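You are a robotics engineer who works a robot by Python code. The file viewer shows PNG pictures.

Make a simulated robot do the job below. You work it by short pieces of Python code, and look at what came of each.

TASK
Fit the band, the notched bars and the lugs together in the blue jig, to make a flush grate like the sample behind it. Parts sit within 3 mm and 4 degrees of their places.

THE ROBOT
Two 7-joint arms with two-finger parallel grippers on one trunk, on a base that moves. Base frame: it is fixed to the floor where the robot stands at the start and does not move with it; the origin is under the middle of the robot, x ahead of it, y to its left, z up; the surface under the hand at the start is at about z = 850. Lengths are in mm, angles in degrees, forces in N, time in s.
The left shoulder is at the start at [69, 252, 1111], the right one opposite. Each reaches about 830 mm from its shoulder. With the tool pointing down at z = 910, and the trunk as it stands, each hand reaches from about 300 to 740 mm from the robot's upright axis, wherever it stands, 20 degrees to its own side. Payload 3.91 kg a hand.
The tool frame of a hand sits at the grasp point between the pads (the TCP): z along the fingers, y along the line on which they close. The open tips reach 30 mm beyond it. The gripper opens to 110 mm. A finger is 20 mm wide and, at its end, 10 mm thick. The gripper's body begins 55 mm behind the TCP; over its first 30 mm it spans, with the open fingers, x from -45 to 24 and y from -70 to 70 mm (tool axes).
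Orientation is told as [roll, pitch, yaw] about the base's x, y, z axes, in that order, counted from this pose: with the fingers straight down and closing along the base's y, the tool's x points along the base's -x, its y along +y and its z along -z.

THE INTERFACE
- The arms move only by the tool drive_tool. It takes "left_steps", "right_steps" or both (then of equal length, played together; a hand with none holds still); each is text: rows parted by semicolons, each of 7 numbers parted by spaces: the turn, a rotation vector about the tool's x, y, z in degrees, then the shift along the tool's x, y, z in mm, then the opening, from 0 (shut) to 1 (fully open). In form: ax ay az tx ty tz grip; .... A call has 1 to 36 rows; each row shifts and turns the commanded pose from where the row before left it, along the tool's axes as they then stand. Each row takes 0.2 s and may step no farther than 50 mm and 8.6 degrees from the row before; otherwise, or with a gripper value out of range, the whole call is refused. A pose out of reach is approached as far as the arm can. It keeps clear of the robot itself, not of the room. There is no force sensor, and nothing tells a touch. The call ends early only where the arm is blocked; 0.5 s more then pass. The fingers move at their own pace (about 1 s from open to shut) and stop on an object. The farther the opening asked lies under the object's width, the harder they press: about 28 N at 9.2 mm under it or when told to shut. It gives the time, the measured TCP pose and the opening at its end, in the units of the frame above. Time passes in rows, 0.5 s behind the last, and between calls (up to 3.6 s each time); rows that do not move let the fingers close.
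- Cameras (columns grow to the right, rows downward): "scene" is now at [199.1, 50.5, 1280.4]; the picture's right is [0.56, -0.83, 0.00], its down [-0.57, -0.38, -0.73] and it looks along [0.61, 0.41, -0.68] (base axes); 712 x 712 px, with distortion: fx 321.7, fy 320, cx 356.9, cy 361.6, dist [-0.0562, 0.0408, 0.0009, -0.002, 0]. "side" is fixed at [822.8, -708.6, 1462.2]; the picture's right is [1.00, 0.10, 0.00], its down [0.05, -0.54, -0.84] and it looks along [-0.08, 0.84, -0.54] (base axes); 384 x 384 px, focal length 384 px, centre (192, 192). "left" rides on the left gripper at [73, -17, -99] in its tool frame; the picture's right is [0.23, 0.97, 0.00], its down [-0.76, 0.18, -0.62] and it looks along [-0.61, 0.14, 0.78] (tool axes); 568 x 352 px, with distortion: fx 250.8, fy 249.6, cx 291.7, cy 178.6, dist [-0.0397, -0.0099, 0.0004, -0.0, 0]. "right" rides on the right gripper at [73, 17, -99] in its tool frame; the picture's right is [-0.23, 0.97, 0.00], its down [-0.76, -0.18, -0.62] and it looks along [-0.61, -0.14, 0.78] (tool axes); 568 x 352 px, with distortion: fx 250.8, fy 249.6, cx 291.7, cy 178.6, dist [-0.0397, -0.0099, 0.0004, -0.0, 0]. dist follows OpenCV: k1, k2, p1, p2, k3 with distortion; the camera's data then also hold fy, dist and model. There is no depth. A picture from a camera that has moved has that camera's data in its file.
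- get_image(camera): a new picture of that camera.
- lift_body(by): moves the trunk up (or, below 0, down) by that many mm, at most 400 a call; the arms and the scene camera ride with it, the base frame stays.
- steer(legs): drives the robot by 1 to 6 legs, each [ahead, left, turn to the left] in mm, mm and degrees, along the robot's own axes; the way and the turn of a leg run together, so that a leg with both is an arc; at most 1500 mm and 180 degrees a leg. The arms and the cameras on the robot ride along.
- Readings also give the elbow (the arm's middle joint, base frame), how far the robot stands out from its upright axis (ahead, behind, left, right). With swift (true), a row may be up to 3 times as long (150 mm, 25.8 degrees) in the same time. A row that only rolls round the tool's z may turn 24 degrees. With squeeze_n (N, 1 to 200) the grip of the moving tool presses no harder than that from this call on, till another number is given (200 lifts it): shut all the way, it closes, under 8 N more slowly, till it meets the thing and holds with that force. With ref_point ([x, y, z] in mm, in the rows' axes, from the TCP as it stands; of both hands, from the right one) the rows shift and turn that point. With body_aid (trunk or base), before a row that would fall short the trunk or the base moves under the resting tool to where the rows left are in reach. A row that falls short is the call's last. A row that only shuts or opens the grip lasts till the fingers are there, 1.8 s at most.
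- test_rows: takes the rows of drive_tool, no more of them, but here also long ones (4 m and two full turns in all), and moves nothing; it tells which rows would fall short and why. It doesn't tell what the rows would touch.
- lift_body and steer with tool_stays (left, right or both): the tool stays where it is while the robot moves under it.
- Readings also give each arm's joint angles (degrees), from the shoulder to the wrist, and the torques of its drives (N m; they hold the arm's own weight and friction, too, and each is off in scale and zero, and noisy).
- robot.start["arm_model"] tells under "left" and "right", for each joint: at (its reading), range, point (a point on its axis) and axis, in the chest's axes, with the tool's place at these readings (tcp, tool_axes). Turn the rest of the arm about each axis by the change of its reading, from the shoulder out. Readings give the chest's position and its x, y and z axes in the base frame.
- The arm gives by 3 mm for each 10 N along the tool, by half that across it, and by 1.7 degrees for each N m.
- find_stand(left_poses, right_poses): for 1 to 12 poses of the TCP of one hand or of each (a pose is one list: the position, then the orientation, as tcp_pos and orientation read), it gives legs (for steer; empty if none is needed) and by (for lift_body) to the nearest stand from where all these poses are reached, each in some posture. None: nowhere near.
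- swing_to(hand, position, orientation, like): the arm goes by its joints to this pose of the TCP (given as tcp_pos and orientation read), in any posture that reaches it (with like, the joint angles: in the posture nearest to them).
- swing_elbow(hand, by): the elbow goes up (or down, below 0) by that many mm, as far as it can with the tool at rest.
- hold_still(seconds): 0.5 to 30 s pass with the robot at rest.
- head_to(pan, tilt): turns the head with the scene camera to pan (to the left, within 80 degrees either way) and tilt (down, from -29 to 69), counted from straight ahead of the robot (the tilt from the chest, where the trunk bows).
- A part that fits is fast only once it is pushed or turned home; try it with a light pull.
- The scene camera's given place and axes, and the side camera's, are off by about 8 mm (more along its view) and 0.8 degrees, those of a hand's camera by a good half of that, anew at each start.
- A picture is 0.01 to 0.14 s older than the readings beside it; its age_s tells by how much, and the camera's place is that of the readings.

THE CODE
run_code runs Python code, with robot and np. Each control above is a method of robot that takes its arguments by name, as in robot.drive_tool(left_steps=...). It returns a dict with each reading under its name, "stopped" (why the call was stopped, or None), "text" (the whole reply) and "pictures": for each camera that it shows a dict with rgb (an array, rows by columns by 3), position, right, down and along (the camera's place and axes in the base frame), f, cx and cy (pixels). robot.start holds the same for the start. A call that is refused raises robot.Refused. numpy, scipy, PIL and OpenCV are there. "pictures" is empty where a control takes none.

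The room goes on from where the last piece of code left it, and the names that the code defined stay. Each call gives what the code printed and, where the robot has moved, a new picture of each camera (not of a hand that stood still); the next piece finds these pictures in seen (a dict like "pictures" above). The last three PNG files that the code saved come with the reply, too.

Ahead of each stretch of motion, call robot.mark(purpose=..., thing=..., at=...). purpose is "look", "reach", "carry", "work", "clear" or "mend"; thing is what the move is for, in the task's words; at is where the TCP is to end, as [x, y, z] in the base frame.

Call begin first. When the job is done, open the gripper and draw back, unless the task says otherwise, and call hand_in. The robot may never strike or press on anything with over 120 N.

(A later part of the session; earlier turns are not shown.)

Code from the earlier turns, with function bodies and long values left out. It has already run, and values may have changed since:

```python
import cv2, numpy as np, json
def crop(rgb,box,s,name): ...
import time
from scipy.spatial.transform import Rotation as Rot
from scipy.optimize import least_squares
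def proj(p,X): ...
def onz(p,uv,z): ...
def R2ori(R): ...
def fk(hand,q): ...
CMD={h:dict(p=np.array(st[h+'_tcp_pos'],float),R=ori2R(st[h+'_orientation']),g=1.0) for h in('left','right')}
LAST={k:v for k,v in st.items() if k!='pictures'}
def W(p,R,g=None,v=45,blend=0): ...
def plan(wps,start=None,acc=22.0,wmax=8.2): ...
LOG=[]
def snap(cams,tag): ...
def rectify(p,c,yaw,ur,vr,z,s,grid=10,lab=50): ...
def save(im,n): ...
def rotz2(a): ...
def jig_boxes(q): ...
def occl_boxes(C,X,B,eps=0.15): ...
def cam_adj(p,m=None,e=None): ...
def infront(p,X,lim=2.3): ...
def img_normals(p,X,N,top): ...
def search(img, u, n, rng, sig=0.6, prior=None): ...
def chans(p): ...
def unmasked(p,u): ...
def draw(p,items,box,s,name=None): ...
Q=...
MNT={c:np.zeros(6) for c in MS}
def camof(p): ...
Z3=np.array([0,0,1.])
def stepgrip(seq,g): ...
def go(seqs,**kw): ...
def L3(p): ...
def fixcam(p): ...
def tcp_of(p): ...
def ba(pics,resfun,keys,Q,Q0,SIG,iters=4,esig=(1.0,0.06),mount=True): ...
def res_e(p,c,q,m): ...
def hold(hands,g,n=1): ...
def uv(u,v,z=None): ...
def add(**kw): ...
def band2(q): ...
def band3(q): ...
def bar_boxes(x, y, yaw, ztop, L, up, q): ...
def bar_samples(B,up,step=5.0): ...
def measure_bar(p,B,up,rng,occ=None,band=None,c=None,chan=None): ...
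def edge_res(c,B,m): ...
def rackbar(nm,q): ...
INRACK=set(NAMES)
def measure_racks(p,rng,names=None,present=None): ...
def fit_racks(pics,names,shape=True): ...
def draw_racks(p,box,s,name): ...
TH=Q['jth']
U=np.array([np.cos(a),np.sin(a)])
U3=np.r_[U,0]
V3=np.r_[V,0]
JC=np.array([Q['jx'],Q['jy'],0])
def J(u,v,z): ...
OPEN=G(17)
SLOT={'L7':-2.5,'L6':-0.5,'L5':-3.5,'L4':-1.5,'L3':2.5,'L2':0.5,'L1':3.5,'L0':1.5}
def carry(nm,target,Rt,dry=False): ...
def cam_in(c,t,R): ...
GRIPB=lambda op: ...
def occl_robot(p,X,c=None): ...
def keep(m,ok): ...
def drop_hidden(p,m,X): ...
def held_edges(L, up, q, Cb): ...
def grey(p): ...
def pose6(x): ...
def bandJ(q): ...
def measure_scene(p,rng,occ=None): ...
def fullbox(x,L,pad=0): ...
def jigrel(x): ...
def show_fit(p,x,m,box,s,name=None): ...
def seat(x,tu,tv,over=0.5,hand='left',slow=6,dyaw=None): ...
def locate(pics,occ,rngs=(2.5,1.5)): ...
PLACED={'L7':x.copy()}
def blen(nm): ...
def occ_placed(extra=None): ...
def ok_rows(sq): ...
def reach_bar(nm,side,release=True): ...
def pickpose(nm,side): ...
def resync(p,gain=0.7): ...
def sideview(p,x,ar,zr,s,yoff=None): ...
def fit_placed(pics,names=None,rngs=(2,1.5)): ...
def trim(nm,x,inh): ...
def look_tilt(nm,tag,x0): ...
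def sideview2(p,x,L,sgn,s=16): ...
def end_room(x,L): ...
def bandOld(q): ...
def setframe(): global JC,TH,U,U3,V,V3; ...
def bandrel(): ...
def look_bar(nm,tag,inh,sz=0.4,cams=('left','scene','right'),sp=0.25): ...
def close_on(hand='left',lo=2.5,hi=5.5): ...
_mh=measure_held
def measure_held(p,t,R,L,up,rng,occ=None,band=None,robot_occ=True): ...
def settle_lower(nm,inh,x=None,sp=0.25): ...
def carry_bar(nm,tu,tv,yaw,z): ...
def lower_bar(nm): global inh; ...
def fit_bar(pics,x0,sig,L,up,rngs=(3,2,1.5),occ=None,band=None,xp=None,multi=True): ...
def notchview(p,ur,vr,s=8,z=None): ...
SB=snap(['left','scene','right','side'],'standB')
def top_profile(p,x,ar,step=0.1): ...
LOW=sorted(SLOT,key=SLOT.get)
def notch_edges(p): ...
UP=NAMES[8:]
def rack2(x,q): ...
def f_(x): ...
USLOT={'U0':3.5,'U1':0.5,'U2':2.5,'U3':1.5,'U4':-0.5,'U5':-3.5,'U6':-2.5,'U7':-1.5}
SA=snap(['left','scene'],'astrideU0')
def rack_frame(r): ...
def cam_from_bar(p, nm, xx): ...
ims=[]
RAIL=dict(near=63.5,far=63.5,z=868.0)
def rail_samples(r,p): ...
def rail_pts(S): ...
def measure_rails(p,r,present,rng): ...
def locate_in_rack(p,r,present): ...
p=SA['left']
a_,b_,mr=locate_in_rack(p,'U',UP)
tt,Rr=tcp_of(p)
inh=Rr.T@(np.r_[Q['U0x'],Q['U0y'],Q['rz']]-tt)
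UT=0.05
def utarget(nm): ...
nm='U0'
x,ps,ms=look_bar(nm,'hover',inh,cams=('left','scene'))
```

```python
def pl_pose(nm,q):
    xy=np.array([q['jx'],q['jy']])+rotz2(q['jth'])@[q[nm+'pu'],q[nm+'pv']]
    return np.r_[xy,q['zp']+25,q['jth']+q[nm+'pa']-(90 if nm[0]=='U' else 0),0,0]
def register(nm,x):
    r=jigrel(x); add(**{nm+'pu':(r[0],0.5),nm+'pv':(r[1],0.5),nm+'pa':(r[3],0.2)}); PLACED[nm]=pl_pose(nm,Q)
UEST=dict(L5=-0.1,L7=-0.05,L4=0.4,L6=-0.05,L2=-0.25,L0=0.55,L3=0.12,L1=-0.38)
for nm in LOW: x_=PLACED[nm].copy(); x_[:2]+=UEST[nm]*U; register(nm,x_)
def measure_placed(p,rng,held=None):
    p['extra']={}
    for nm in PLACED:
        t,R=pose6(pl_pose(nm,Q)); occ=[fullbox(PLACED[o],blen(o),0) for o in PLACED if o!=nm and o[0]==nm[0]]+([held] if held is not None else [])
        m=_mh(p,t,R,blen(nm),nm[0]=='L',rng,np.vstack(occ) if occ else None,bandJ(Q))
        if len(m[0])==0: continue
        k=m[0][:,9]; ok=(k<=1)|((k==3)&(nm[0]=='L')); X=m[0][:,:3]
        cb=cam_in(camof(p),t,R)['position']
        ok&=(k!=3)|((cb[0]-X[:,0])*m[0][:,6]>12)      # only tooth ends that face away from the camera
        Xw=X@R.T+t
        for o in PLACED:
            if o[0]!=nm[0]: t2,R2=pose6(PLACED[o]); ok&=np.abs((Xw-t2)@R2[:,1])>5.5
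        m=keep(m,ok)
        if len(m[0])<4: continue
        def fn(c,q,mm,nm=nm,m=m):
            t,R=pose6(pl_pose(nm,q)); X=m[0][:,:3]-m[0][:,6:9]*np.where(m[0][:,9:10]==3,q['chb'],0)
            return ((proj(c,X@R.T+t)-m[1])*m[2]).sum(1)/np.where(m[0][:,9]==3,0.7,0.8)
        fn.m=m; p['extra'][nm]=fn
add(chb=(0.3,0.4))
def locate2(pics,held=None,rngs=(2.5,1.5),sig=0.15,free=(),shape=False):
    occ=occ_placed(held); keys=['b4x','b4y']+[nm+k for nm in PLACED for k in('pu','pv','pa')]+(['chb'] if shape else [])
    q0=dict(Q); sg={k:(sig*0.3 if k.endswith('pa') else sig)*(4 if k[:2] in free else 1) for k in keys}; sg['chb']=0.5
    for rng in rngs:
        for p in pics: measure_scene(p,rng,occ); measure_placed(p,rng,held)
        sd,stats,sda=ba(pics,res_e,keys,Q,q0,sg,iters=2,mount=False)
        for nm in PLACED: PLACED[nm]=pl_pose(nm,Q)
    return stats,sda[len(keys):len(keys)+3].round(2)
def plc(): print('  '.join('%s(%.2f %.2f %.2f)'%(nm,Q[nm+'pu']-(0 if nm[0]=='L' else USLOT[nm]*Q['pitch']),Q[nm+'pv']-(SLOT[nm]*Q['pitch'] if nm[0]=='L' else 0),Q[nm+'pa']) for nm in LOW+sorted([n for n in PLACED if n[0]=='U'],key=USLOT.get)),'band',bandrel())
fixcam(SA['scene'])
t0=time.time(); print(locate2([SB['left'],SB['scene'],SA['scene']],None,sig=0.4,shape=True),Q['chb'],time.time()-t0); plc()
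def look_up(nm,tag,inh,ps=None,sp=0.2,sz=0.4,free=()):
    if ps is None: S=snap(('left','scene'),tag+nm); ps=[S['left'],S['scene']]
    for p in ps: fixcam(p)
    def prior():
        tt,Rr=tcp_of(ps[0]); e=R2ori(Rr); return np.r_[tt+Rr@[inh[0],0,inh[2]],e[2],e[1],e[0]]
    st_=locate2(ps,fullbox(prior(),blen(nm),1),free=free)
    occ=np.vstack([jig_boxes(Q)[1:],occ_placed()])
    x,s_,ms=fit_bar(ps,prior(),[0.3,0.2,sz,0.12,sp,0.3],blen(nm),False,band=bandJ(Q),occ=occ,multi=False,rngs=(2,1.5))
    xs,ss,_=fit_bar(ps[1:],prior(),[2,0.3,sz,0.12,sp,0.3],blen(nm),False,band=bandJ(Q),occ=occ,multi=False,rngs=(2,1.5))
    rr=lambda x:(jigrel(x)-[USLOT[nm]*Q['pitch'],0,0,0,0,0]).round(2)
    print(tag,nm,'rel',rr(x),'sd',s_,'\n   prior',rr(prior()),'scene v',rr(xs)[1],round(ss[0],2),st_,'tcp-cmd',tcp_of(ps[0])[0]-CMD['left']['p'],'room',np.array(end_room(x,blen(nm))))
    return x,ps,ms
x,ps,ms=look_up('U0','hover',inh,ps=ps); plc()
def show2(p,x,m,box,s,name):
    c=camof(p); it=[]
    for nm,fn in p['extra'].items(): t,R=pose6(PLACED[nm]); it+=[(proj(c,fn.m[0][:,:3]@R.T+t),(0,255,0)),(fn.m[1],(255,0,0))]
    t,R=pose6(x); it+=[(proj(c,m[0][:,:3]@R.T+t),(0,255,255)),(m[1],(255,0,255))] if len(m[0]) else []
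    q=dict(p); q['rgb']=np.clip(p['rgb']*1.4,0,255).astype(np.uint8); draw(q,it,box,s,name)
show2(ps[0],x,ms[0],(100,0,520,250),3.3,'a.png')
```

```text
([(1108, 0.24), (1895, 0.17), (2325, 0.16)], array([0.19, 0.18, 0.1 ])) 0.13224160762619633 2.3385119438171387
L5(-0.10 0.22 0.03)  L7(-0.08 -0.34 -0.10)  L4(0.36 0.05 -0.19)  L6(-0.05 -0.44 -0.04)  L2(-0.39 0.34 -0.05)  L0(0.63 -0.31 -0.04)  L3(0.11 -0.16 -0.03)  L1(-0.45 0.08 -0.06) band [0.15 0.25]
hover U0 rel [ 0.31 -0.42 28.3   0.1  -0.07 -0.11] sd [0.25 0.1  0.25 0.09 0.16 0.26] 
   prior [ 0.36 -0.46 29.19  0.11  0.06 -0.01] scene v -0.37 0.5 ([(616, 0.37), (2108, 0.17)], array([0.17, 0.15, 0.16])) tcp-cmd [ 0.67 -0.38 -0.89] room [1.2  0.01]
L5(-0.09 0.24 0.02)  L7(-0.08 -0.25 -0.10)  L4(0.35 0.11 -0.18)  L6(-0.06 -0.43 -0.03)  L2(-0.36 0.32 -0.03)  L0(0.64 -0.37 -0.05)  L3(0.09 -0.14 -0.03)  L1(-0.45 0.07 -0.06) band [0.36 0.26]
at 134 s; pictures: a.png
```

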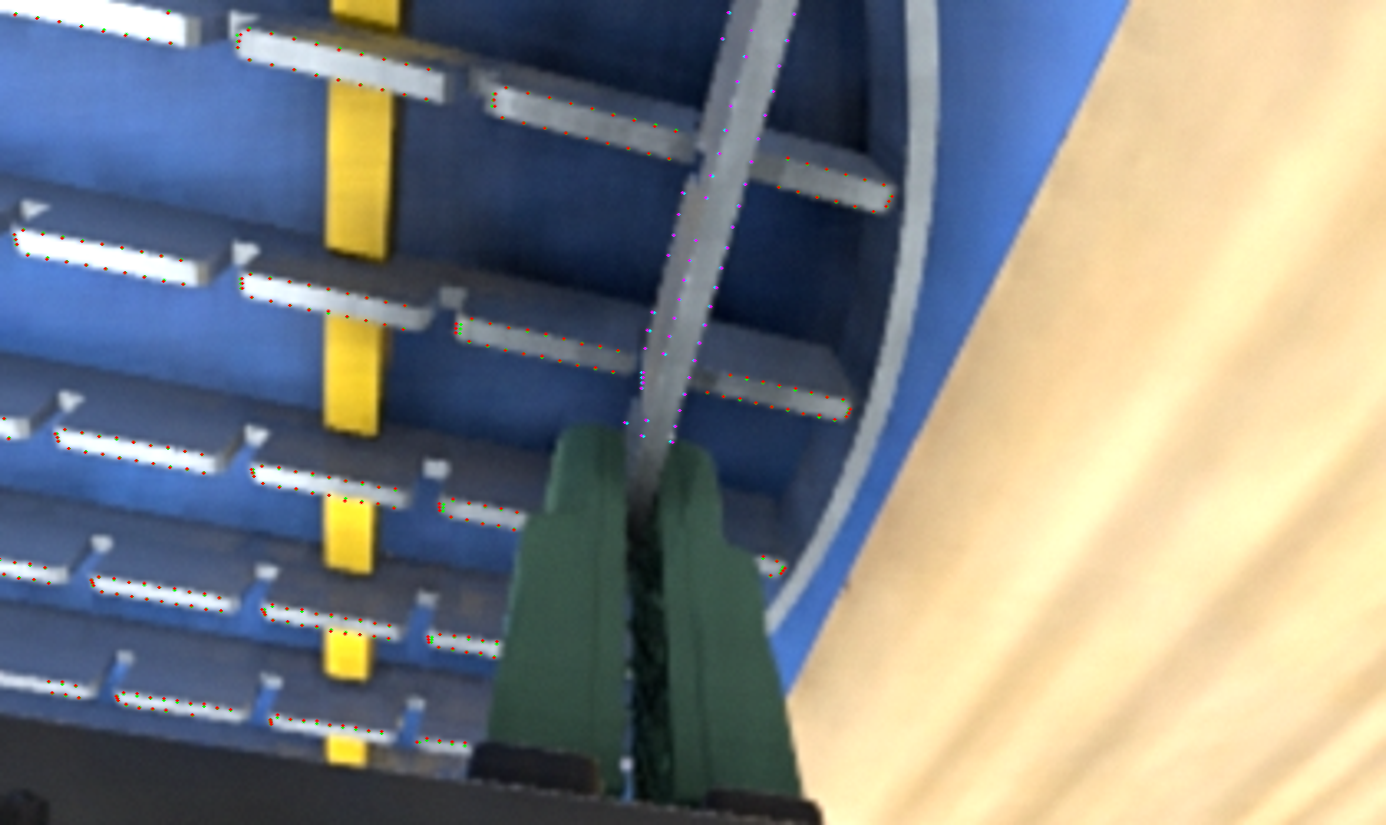

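```python
Q['b4x'],Q['b4y']=JC[:2]+rotz2(TH)@[0.15,0.25]
def locate2(pics,held=None,rngs=(2.5,1.5),sig=0.15,free=(),shape=False,sb=0.06):
    occ=occ_placed(held); keys=['b4x','b4y']+[nm+k for nm in PLACED for k in('pu','pv','pa')]+(['chb'] if shape else [])
    q0=dict(Q); sg={k:(sig*0.3 if k.endswith('pa') else sig)*(4 if k[:2] in free else 1) for k in keys}; sg['chb']=0.5; sg['b4x']=sg['b4y']=sb
    for rng in rngs:
        for p in pics: measure_scene(p,rng,occ); measure_placed(p,rng,held)
        sd,stats,sda=ba(pics,res_e,keys,Q,q0,sg,iters=2,mount=False)
        for nm in PLACED: PLACED[nm]=pl_pose(nm,Q)
    return stats,sda[len(keys):len(keys)+3].round(2)
def urel(nm,x): return jigrel(x)-[USLOT[nm]*Q['pitch'],0,0,0,0,0]
def uaim(nm): return np.array([UT+0.05-np.sign(USLOT[nm])*(0.35 if abs(USLOT[nm])>2 else 0),bandrel()[1]-0.1])
def nudge(nm,x,gain=0.75,dz=0):
    r=urel(nm,x); e=uaim(nm)-r[:2]; d=gain*(e[0]*U3+e[1]*V3)-dz*Z3; p0,Ra=CMD['left']['p'].copy(),CMD['left']['R']
    dy=-0.5*r[3] if abs(r[3])>0.2 else 0
    Rs=[Rot.from_euler('z',dy*t,degrees=True).as_matrix()@Ra for t in(0.5,1)]
    go({'left':[(p0+0.5*d,Rs[0],0.),(p0+d,Rs[1],0.)]})
nudge('U0',x,dz=0.8)
x,ps,ms=look_up('U0','hover1',inh)
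```

```text
left 2 rows t= 134.8 cmd [677.8 262.1 922.1] read-cmd [-0.4  1.2  0.2] [0.18 0.13 0.13] open 3.5 q [115.7, 13.8, -83.8, 70.8, 85.1, -94.1, -9.0]
hover1 U0 rel [-0.61  1.   27.48  0.1  -0.11 -0.07] sd [0.25 0.1  0.24 0.09 0.16 0.28] 
   prior [-0.56  0.97 28.25  0.1   0.02 -0.05] scene v 1.15 0.59 ([(592, 0.31), (2106, 0.17)], array([0.17, 0.15, 0.15])) tcp-cmd [ 0.04  0.55 -1.03] room [0.87 1.5 ]
at 135 s; pictures: scene, side
```

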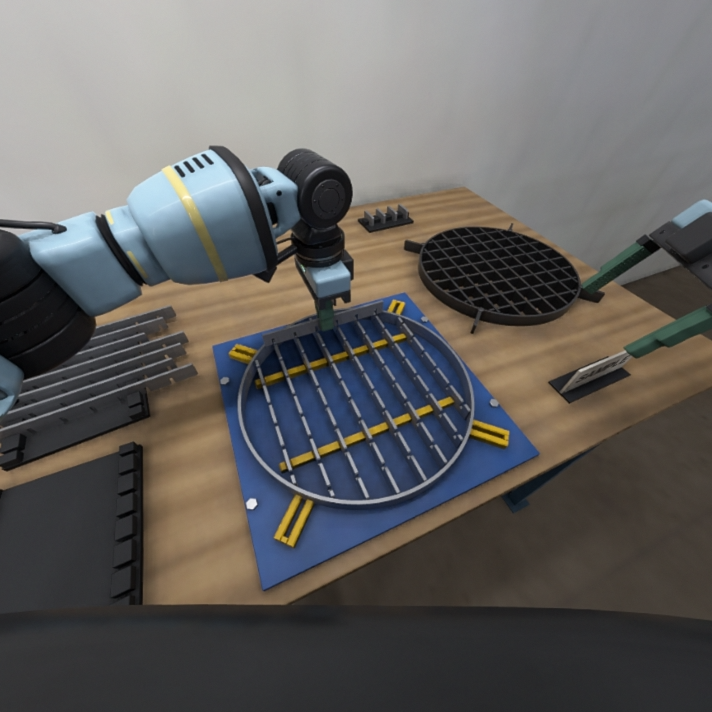

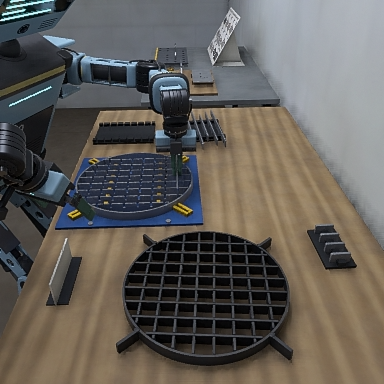

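```python
def descend(nm,x,to,corr=(0,0),v=4,dyaw=0):
    r=urel(nm,x); p0,Ra=CMD['left']['p'].copy(),CMD['left']['R']; d=corr[0]*U3+corr[1]*V3; h=r[2]-to
    Rn=Rot.from_euler('z',dyaw,degrees=True).as_matrix()@Ra
    sq=plan({'left':[W(p0+d-min(2.0,h/2)*Z3,Rn,v=v,blend=1),W(p0+d-h*Z3,Rn,v=v)]},acc=6); sq['left']=stepgrip(sq['left'],0.); return go(sq)
x[2]+=0.5
o=descend('U0',x,16,(0.1,-0.2))
x,ps,ms=look_up('U0','half',inh,sp=0.6); plc(); show2(ps[0],x,ms[0],(100,0,520,250),3.3,'a.png')
```

```text
left 4 rows t= 136.0 cmd [677.9 262.  910.1] read-cmd [ 0.7  1.3 -0.7] [0.09 0.11 0.13] open 3.5 q [114.6, 13.6, -84.1, 70.3, 84.2, -93.1, -9.4]
half U0 rel [-0.11 -0.28 15.03  0.06 -0.3  -0.05] sd [0.29 0.1  0.24 0.1  0.22 0.29] 
   prior [-0.07 -0.35 15.6   0.08  0.01 -0.05] scene v 0.68 0.81 ([(526, 0.32), (2127, 0.18)], array([0.17, 0.14, 0.15])) tcp-cmd [ 0.59 -0.5  -1.7 ] room [1.34 0.32]
L5(-0.09 0.30 0.02)  L7(-0.10 -0.17 -0.10)  L4(0.34 0.16 -0.16)  L6(-0.12 -0.36 -0.01)  L2(-0.27 0.31 -0.03)  L0(0.62 -0.34 -0.05)  L3(0.07 -0.10 -0.02)  L1(-0.47 0.08 -0.06) band [0.25 0.26]
at 136 s; pictures: scene, left, side, a.png
```

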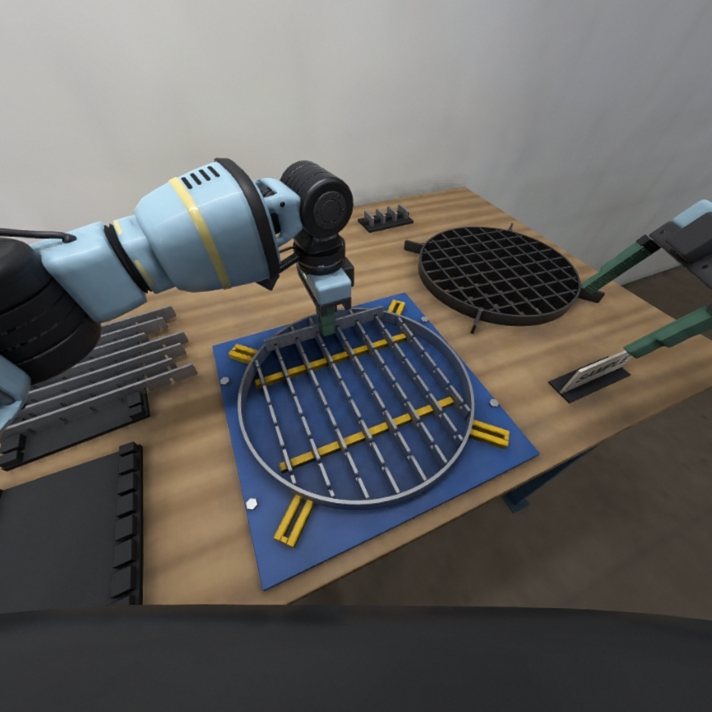

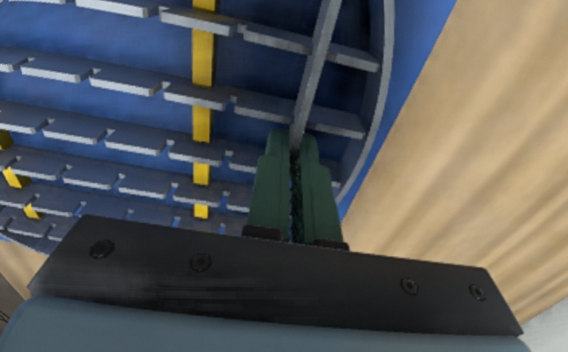

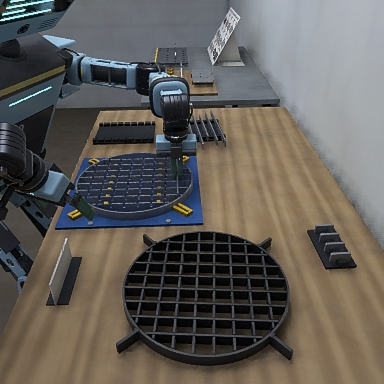

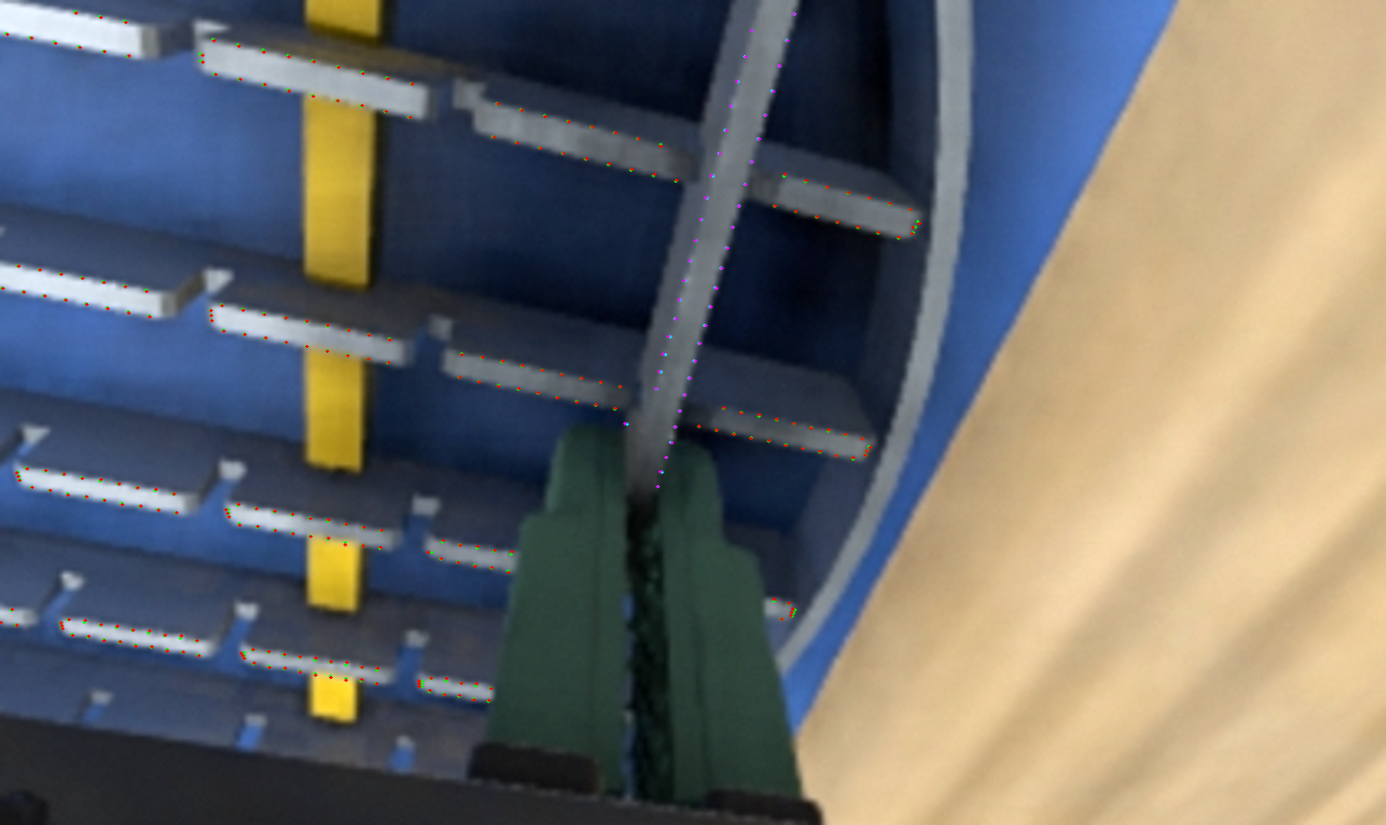

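```python
x[2]+=0.3
o=descend('U0',x,-0.7,(0,0))
x,ps,ms=look_up('U0','down',inh,sp=0.6,sz=0.8,free=LOW); plc(); show2(ps[0],x,ms[0],(100,0,520,250),3.3,'a.png'); crop(ps[1]['rgb'],(230,280,450,410),6,'b.png'); print(LAST['left_joint torques'])
```

```text
left 5 rows t= 137.4 cmd [677.9 262.  894.1] read-cmd [ 0.2  1.1 -0.3] [0.1  0.01 0.03] open 3.5 q [113.1, 13.6, -84.6, 70.4, 83.0, -91.8, -9.4]
down U0 rel [-0.22  0.05 -0.75 -0.01 -0.09  0.07] sd [0.29 0.11 0.34 0.1  0.27 0.29] 
   prior [-0.24  0.02  0.07  0.02  0.    0.07] scene v 0.51 0.75 ([(456, 0.3), (2156, 0.18)], array([0.18, 0.18, 0.15])) tcp-cmd [ 0.34 -0.16 -1.19] room [1.04 0.76]
L5(-0.10 0.35 -0.01)  L7(-0.20 0.03 -0.08)  L4(-0.16 0.29 -0.07)  L6(-0.23 -0.13 0.06)  L2(-0.26 0.34 -0.02)  L0(-0.12 -0.14 0.01)  L3(-0.20 0.05 0.05)  L1(-0.51 0.10 -0.07) band [0.29 0.26]
[18.61, -0.07, 6.6, 1.05, 0.24, -0.2, 0.11]
at 137 s; pictures: scene, left, side, a.png, b.png
```

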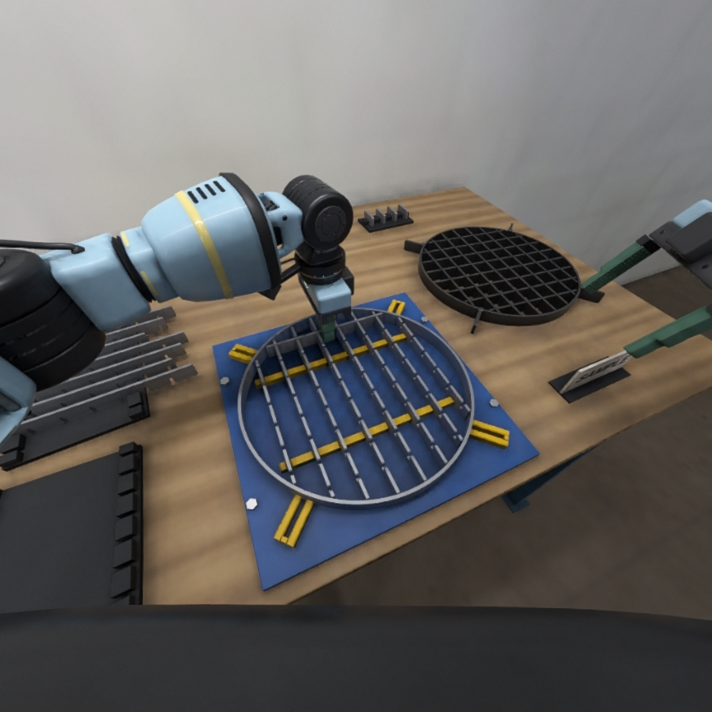

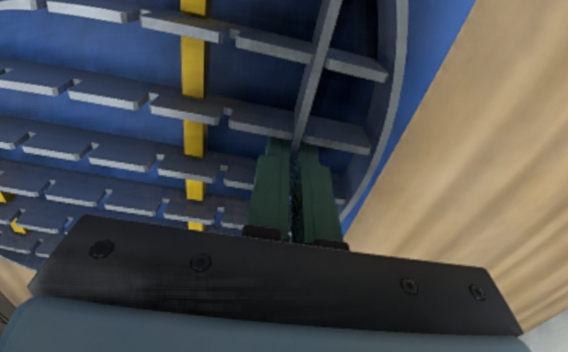

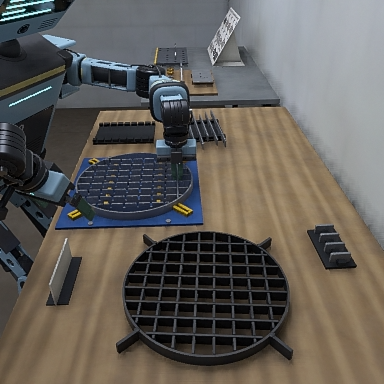

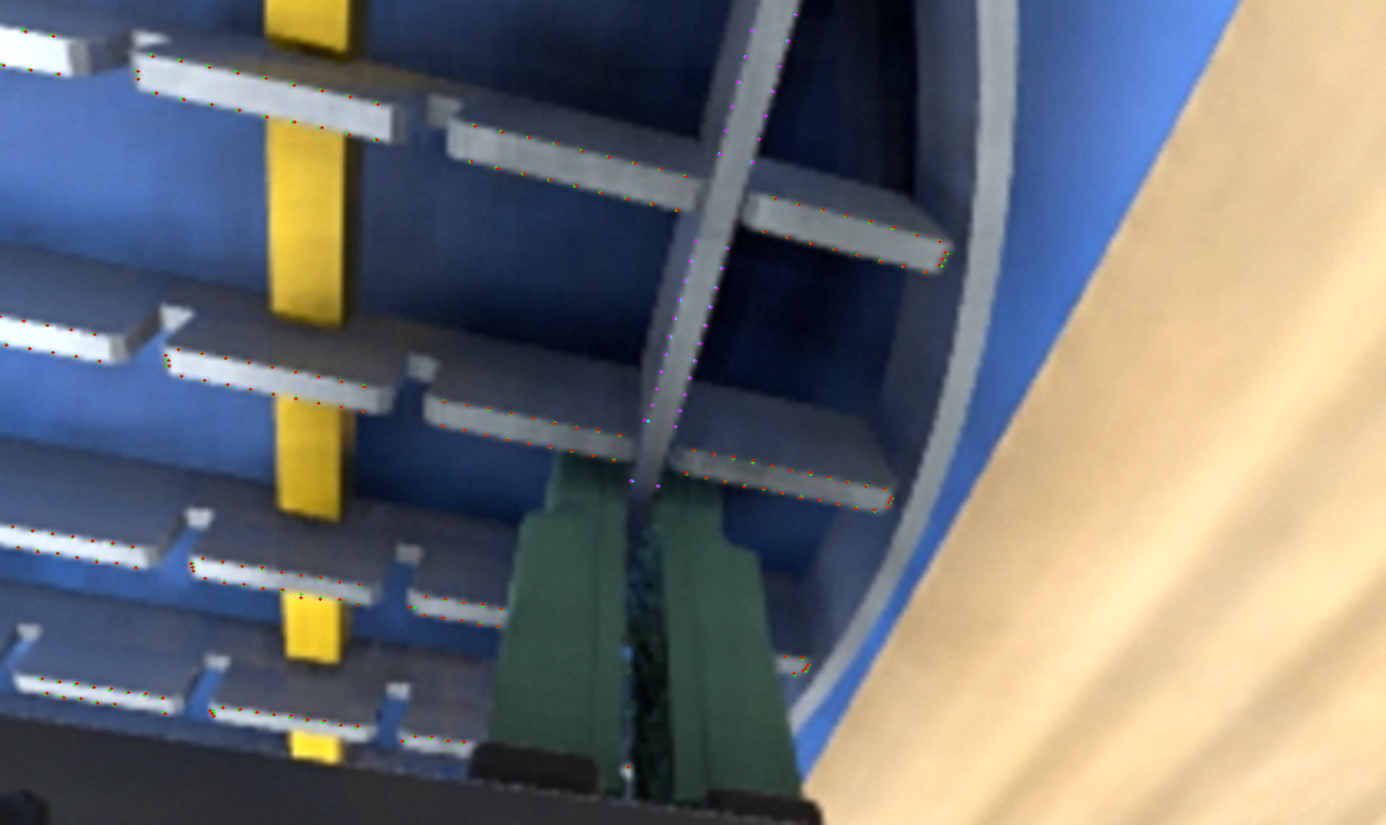

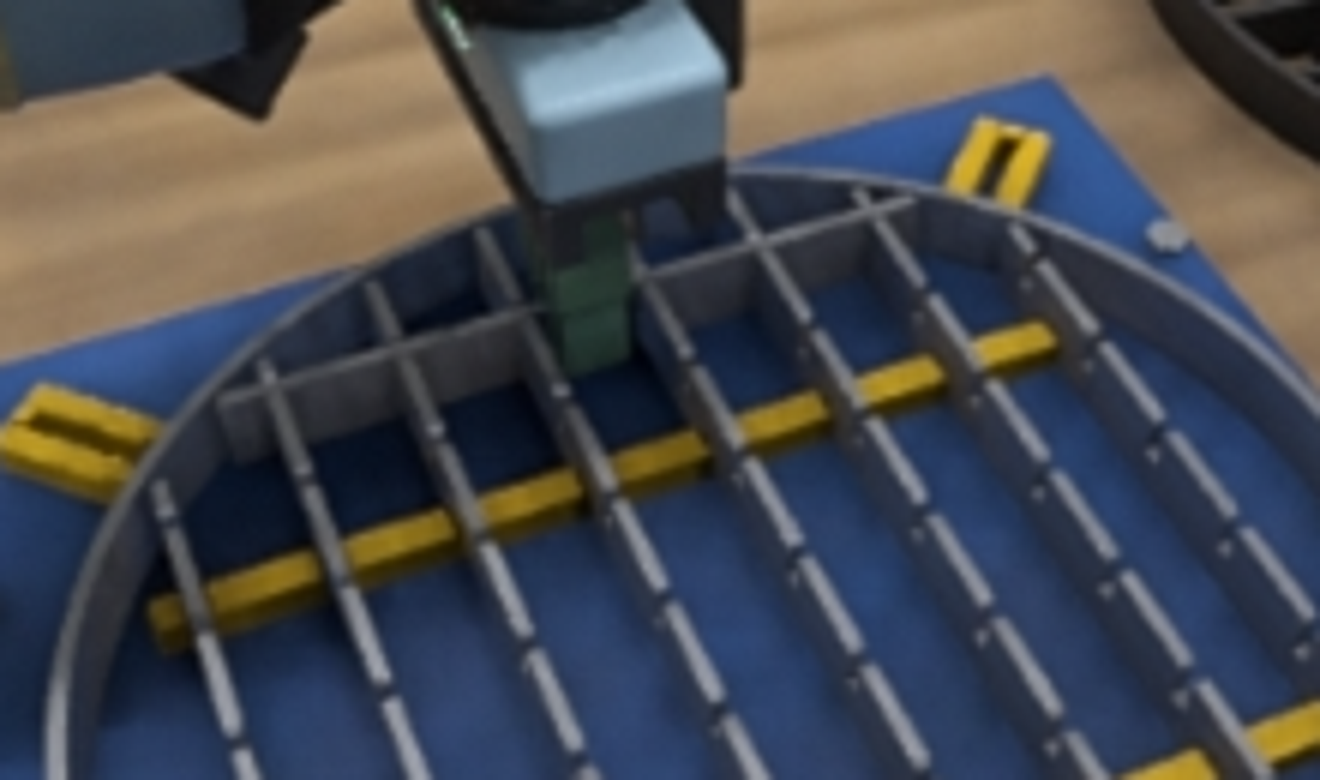

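```python
register('U0',x)
UT=-0.27
def uaim(nm): return np.array([UT-np.sign(USLOT[nm])*(0.3 if abs(USLOT[nm])>2 else 0),0.5*(bandrel()[1]+np.mean([Q[n+'pv']-SLOT[n]*Q['pitch'] for n in LOW]))])
def open_to(g,hand='left'):
    o=go(hold([hand],g,1))
    if o[hand+'_opening']<g*110-3: o=go(hold([hand],g,1))
def reach_up(nm):
    pp,Rp=pickpose(nm,-1); pp[2]=883.1+(18.0 if abs(USLOT[nm]) in(1.5,2.5) else 12.0)+1.0
    p0,Ra=CMD['left']['p'],CMD['left']['R']
    sq=plan({'left':[W(np.r_[p0[:2],941],Ra,v=28,blend=14),W(np.r_[pp[:2],942],Rp,blend=14),W(pp,Rp,v=15)]})
    sq['left']=stepgrip(sq['left'],OPEN); ok_rows(sq)
    robot.mark(purpose='clear',thing='notched bar',at=L3(np.r_[p0[:2],941])); open_to(OPEN)
    robot.mark(purpose='reach',thing='notched bar',at=L3(pp)); o=go(sq)
    if o['stopped']: raise RuntimeError('stopped')
    p=snap(['left'],'astride'+nm)['left']; fixcam(p)
    a_,b_,mr=locate_in_rack(p,'U',[n for n in UP if n in INRACK]); tt,Rr=tcp_of(p); inh=Rr.T@(np.r_[Q[nm+'x'],Q[nm+'y'],Q['rz']]-tt)
    print('rack',a_,b_,p['e'],'inh',inh,'tcp-cmd',tt-CMD['left']['p'])
    draw(p,[(proj(camof(p),rail_pts(mr[0])),(0,255,0)),(mr[1],(255,0,0))],(120,0,568,250),2.5,'c.png')
    if abs(inh[1])>2.5 or abs(inh[0])>3.5 or a_[0][0]<8 or abs(a_[0][1])>0.6 or abs(a_[1][1])>0.9: raise RuntimeError('rack fit')
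    return inh
def rim_ok(nm,x):
    r=urel(nm,x); room=end_room(x,blen(nm)); du=abs(r[0]-UT)+abs(np.radians(r[3]))*100; dv=abs(r[1]-0.12)
    return min(room)>=min(0.45,np.mean(room)-0.35) and du<1.3 and dv<1.1
def place_up(nm,inh,x=None):
    if x is None: x,ps,ms=look_up(nm,'hover',inh)
    r=urel(nm,x)
    if abs(r[0])>4 or abs(r[1])>4 or abs(r[3])>0.8 or abs(r[4])>0.6 or not 26<r[2]<42: raise RuntimeError('odd hover')
    if r[2]>30:
        descend(nm,x,27.0,uaim(nm)-r[:2],v=6,dyaw=-0.7*r[3] if abs(r[3])>0.3 else 0); x,ps,ms=look_up(nm,'rim',inh)
    if not rim_ok(nm,x): raise RuntimeError('rim')
    finish_up(nm,inh,x)
def finish_up(nm,inh,x,corr=(0,0)):
    x=x.copy(); x[2]+=0.5; descend(nm,x,16,corr); x,ps,ms=look_up(nm,'half',inh,sp=0.8,sz=0.6); r=urel(nm,x)
    if r[2]>18 or abs(r[4])>0.9: show2(ps[0],x,ms[0],(100,0,520,250),3.3,'a.png'); raise RuntimeError('caught')
    x[2]+=0.5; e=np.array([UT,0.12])-r[:2]; descend(nm,x,-0.8,np.where(abs(e)>0.7,0.4*e,0),v=5)
    x,ps,ms=look_up(nm,'down',inh,sp=0.6,sz=0.8,free=LOW); r=urel(nm,x); register(nm,x); plc(); resync(ps[0],0.5)
    show2(ps[0],x,ms[0],(100,0,520,250),3.0,'a.png'); crop(ps[1]['rgb'],(220,280,500,520),4,'b.png')
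    if abs(r[2])>1.5 or abs(r[4])>0.7: raise RuntimeError('not flush')
def upper_bar(nm):
    global inh
    inh=reach_up(nm); a_=uaim(nm)
    carry_bar(nm,USLOT[nm]*Q['pitch']+a_[0]-0.4,a_[1]-inh[0]+0.4,-90,883+25+12.5+inh[2])
    place_up(nm,inh)
def carry(nm,target,Rt,dry=False):
    p0,Ra=CMD['left']['p'],CMD['left']['R']; zc=max(p0[2]+52,target[2]+18)
    sq=plan({'left':[W(np.r_[p0[:2],zc],Ra,v=25,blend=14),W(np.r_[target[:2],zc],Rt,blend=10),W(target,Rt,v=12)]})
    sq['left']=stepgrip(sq['left'],0.0); return sq
upper_bar('U1')
```

```text
left 1 rows t= 138.1 cmd [677.9 262.  894.1] read-cmd [-0.2  0.7 -1.5] [0.1  0.01 0.03] open 16.7 q [113.0, 13.7, -84.6, 70.7, 83.0, -91.7, -9.2]
left 15 rows t= 141.4 cmd [621.5 637.  896.1] read-cmd [-1.3  1.4  0.1] [ 0.08  0.12 -0.31] open 16.7 q [106.4, 76.9, -80.1, 114.7, 86.5, -89.3, -23.5]
rack [(29, 0.14), (14, 0.33)] 0.22 [-0.65 -1.28  0.13 -0.14 -0.04  0.05] inh [ 0.64  1.59 13.37] tcp-cmd [-1.39 -0.97  0.37]
left 1 rows t= 141.9 cmd [621.5 637.  896.1] read-cmd [ 0.2  1.8 -1.1] [ 0.12 -0.08 -0.11] open 3.8 q [106.5, 76.9, -80.0, 114.7, 86.4, -89.3, -23.4]
left 16 rows t= 145.3 cmd [571.5 245.6 933.9] read-cmd [ 1.6  3.5 -1.5] [-0.21  0.07  0.03] open 3.8 q [115.3, 15.2, -83.7, 92.5, 86.7, -95.3, 11.2]
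hover U1 rel [ 1.    2.35 35.16  0.07 -0.45 -0.18] sd [0.26 0.09 0.2  0.08 0.12 0.27] 
   prior [ 1.04  2.22 35.86  0.05 -0.33 -0.04] scene v 2.84 0.45 ([(1108, 0.25), (1519, 0.17)], array([0.15, 0.14, 0.09])) tcp-cmd [ 1.47  1.92 -1.72] room [-1.21  2.45]
left 3 rows t= 146.3 cmd [570.5 243.3 925.7] read-cmd [-1.1  2.  -0.6] [-0.21  0.07  0.03] open 3.8 q [114.5, 14.8, -84.1, 92.4, 86.0, -94.8, 11.5]
rim U1 rel [-2.23 -0.29 27.56  0.07 -0.47 -0.1 ] sd [0.27 0.09 0.21 0.08 0.13 0.28] 
   prior [-2.2  -0.37 28.16  0.04 -0.34 -0.06] scene v 0.51 0.54 ([(1059, 0.25), (1484, 0.17)], array([0.15, 0.14, 0.09])) tcp-cmd [-0.42  1.23 -1.26] room [1.79 0.19]
Traceback (most recent call last):
  File "code69", line 48, in <module>
    upper_bar('U1')
    ~~~~~~~~~^^^^^^
  File "code69", line 43, in upper_bar
    place_up(nm,inh)
    ~~~~~~~~^^^^^^^^
  File "code69", line 30, in place_up
    if not rim_ok(nm,x): raise RuntimeError('rim')
                         ^^^^^^^^^^^^^^^^^^^^^^^^^
RuntimeError: rim
at 146 s; pictures: scene, left, side, c.png
```

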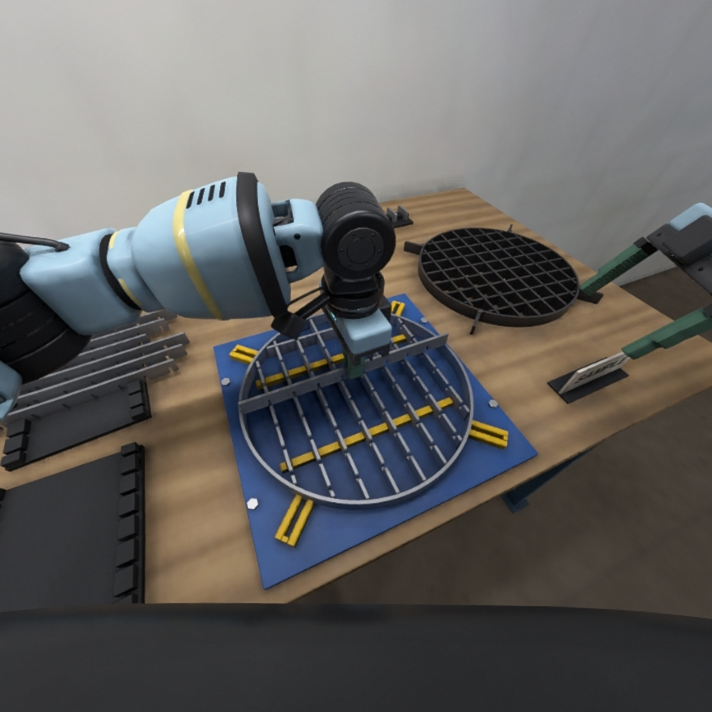

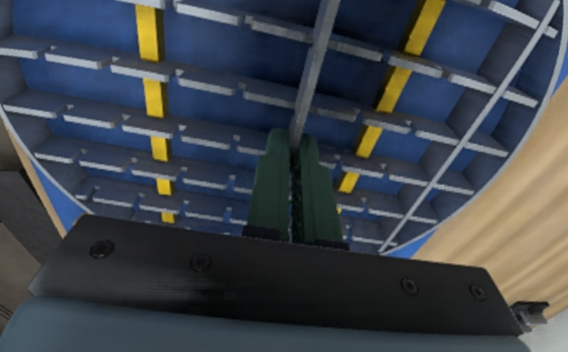

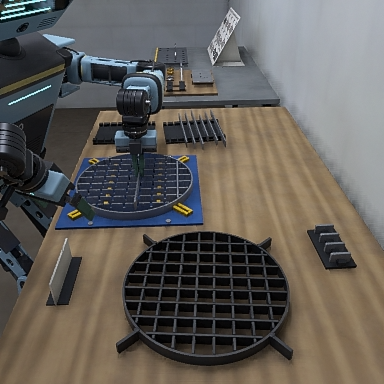

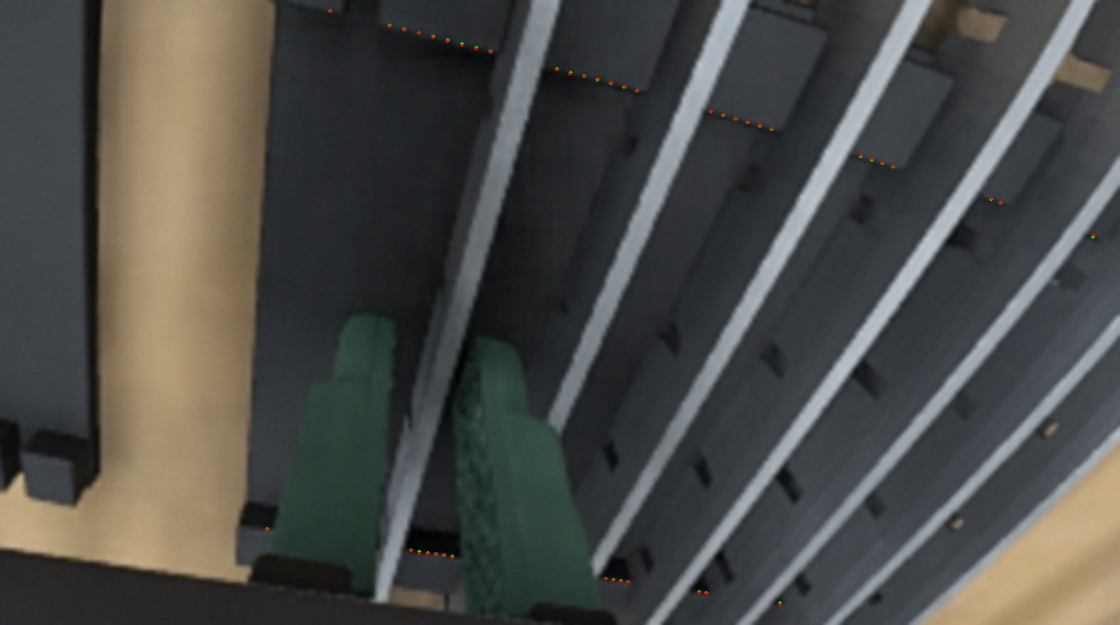

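```python
def jac24(r):
    cp=np.array(r['chest position']); cR=np.array(r['chest axes']).T; t,_,pts=fk('left',r['left_joint angles']); t=cR@t+cp; pts=pts@cR.T+cp
    c2=np.cross(Z3,t-pts[1])*np.pi/180; c4=-np.cross(Z3,t-pts[3])*np.pi/180
    return np.array([[c2@U3,c4@U3],[c2@V3,c4@V3]])
def pic(tag,cam='left'): return [p for p in LOG if p['tag']==tag and p['cam']==cam][-1]
for a_,b_,c_,g_ in (('hoverL2','hover1L2',(-2.98,.61),(-4.23,1.04)),('hover1L2','hover2L2',(1.22,-.43),(1.4,-1.19)),('hover2L2','downL2',(.21,.76),(-.05,1.23)),('hover0L0','hover1L0',(-1.46,1.24),(-2,2.71)),('hover1L0','hover2L0',(.57,-1.47),(-.08,-2.47)),('hover2L0','hover3L0',(.63,1.0),(.2,1.27)),('hoverU0','hover1U0',(-.42,.43),(-.92,1.42)),('hover1U0','halfU0',(.1,-.2),(.5,-1.28)),('halfU0','downU0',(0,0),(-.11,.33)),('hoverU1','rimU1',(-1.27,-2.2),(-3.23,-2.64))):
    pa,pb=pic(a_),pic(b_); Jm=jac24(pa['read']); dq=np.array(pb['read']['left_joint angles'])-pa['read']['left_joint angles']
    sa,sb=pic(a_,'scene'),pic(b_,'scene'); dc=camof(sb)['position']-camof(sa)['position']
    print(a_,'cmd',np.linalg.solve(Jm,c_),'got',np.linalg.solve(Jm,g_),'read',dq,'head',np.r_[dc@U3,dc@V3,dc[2]].round(1),'tq',np.array(pa['read']['left_joint torques'])[[1,3]],np.array(pb['read']['left_joint torques'])[[1,3]])
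print(jac24(LAST))
```

```text
hoverL2 cmd [0.29 0.83] got [0.44 1.21] read [ 0.6  0.5 -1.1  1.1  0.7  0.8  0.7] head [ 0.3 -0.2 -1.3] tq [0.11 0.43] [ 0.14 -0.51]
hover1L2 cmd [-0.14 -0.36] got [-0.28 -0.51] read [-0.1 -0.3  0.  -0.5 -0.1  0.1 -0.7] head [0.  0.  0.1] tq [ 0.14 -0.51] [-0.24 -0.16]
hover2L2 cmd [0.11 0.05] got [0.21 0.18] read [-2.5  0.4 -1.3  0.2 -2.6  2.1  0.1] head [ 0.  -0.1 -0. ] tq [-0.24 -0.16] [-1.03 -0.07]
hover0L0 cmd [0.29 0.5 ] got [0.57 0.81] read [ 0.   0.5  0.1  0.8  0.1 -0.1 -0.2] head [-0.1  0.1  0. ] tq [0.11 0.21] [-0.18 -0.15]
hover1L0 cmd [-0.27 -0.31] got [-0.39 -0.26] read [-0.1 -0.4 -0.1 -0.3 -0.1  0.1  0. ] head [ 0.1 -0.1 -0. ] tq [-0.18 -0.15] [-0.61 -0.19]
hover2L0 cmd [ 0.12 -0.04] got [0.19 0.1 ] read [ 0.   0.1  0.1  0.   0.  -0.1  0.5] head [-0.  0.  0.] tq [-0.61 -0.19] [ 0.1  -0.41]
hoverU0 cmd [0.1  0.22] got [0.32 0.6 ] read [-0.1  0.3  0.   0.6  0.   0.   0.4] head [-0.  0.  0.] tq [-0.04 -0.03] [0.04 0.46]
hover1U0 cmd [-0.04 -0.08] got [-0.27 -0.45] read [-1.1 -0.2 -0.3 -0.5 -0.9  1.  -0.4] head [ 0.  -0.  -0.1] tq [0.04 0.46] [-0.68  0.59]
halfU0 cmd [ 0. -0.] got [0.07 0.11] read [-1.5  0.  -0.5  0.1 -1.2  1.3  0. ] head [0.1 0.  0. ] tq [-0.68  0.59] [-0.07  1.05]
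hoverU1 cmd [-0.4  -0.27] got [-0.51 -0.04] read [-0.8 -0.4 -0.4 -0.1 -0.7  0.5  0.3] head [ 0.  0. -0.] tq [0.19 0.02] [0.09 0.32]
[[ 6.8  -5.35]
 [ 5.09  0.54]]
at 146 s; pictures: none, as the robot has not moved
```

```python
nm='U1'
def wiggle_to(d,dz=0.6,back=0.45):
    p0,Ra=CMD['left']['p'].copy(),CMD['left']['R']; Jm=jac24(LAST); w=Jm@[1,1.3]; w=w/np.linalg.norm(w); w3=w[0]*U3+w[1]*V3
    p1=p0+d[0]*U3+d[1]*V3
    return go({'left':[(p1+back*w3,Ra,0.),(p1+0.5*back*w3-0.5*dz*Z3,Ra,0.),(p1-dz*Z3,Ra,0.)]})
wiggle_to((0.0,0.55))
x,ps,ms=look_up(nm,'rim1',inh); print(rim_ok(nm,x))
```

```text
left 3 rows t= 147.1 cmd [570.4 243.8 925.1] read-cmd [-0.2  2.6 -0.2] [-0.21  0.07  0.03] open 3.8 q [114.5, 14.8, -84.1, 92.4, 85.9, -94.7, 11.5]
rim1 U1 rel [-1.99 -0.23 26.86  0.06 -0.46 -0.12] sd [0.27 0.09 0.21 0.08 0.13 0.28] 
   prior [-1.95 -0.28 27.52  0.05 -0.35 -0.08] scene v 0.54 0.58 ([(1053, 0.25), (1505, 0.17)], array([0.15, 0.14, 0.09])) tcp-cmd [-0.11  0.8  -1.3 ] room [1.71 0.22]
False
at 147 s; pictures: scene, side
```

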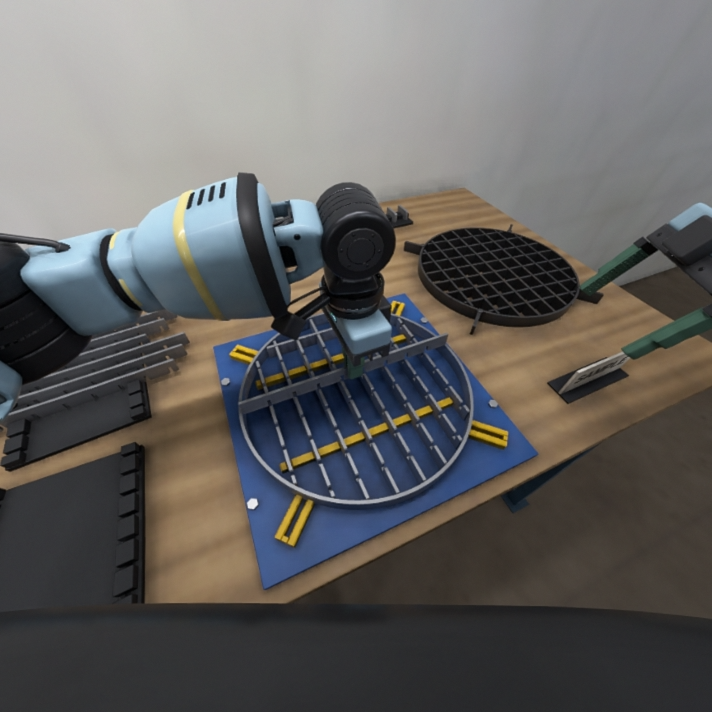

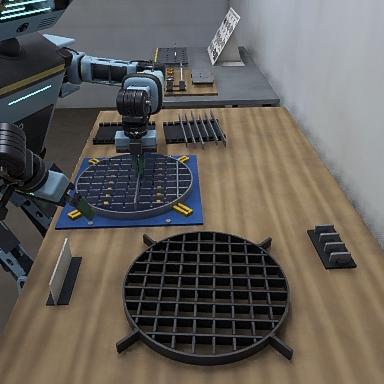

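```python
def dip_in(nm,x,du=None,to=15.8):
    r=urel(nm,x); room=end_room(x,blen(nm)); L=blen(nm); p0,Ra=CMD['left']['p'].copy(),CMD['left']['R'].copy()
    s=1 if room[0]>=room[1] else -1          # +1: the left end goes first
    def Rt(pit): return Rot.from_rotvec(np.radians(pit-r[4])*U3).as_matrix()@Ra   # pitch below 0: left end low
    pit=-s*np.degrees(2.6/(L/2)); du=0.75*(uaim(nm)[0]-r[0]) if du is None else du
    first=max(room); pre=-s*max(0,1.3-first)*0.8; sh=s*min(1.3,0.6*(first+abs(pre))); z=r[2]+0.5
    P=lambda dv,zz:p0+du*U3+dv*V3+(zz-z)*Z3
    back=(uaim(nm)[1]-r[1])*0.7
    seq=[(P(pre,max(26.5,min(z,28.2))),Rt(pit)),(P(pre,25.0),Rt(pit)),(P(pre+sh,24.8),Rt(pit)),(P(pre+sh,22.5),Rt(pit)),(P(pre+sh,20),Rt(0.6*pit)),(P(0.5*(pre+sh+back),17.5),Rt(0)),(P(back,to),Rt(0))]
    print('dip',s,round(pre,2),round(sh,2),round(du,2))
    return go({'left':[(p,R,0.) for p,R in seq]})
o=dip_in('U1',x)
x,ps,ms=look_up(nm,'half',inh,sp=0.8,sz=0.6); show2(ps[0],x,ms[0],(100,0,520,250),3.0,'a.png'); crop(ps[1]['rgb'],(220,280,500,520),5,'b.png')
```

```text
dip 1 0.0 1.03 1.29
left 7 rows t= 148.8 cmd [571.7 244.3 913.5] read-cmd [ 0.9  1.3 -0.6] [-0.04 -0.11 -0.07] open 3.8 q [113.6, 14.5, -84.8, 91.7, 85.2, -94.5, 11.0]
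half U1 rel [-0.45  0.29 16.37  0.    0.2  -0.06] sd [0.29 0.1  0.24 0.1  0.17 0.29] 
   prior [-0.4   0.26 16.91  0.03  0.35 -0.06] scene v 1.71 0.79 ([(923, 0.27), (1484, 0.18)], array([0.14, 0.14, 0.09])) tcp-cmd [ 0.13  0.9  -0.36] room [0.71 0.86]
at 149 s; pictures: scene, left, side, a.png, b.png
```

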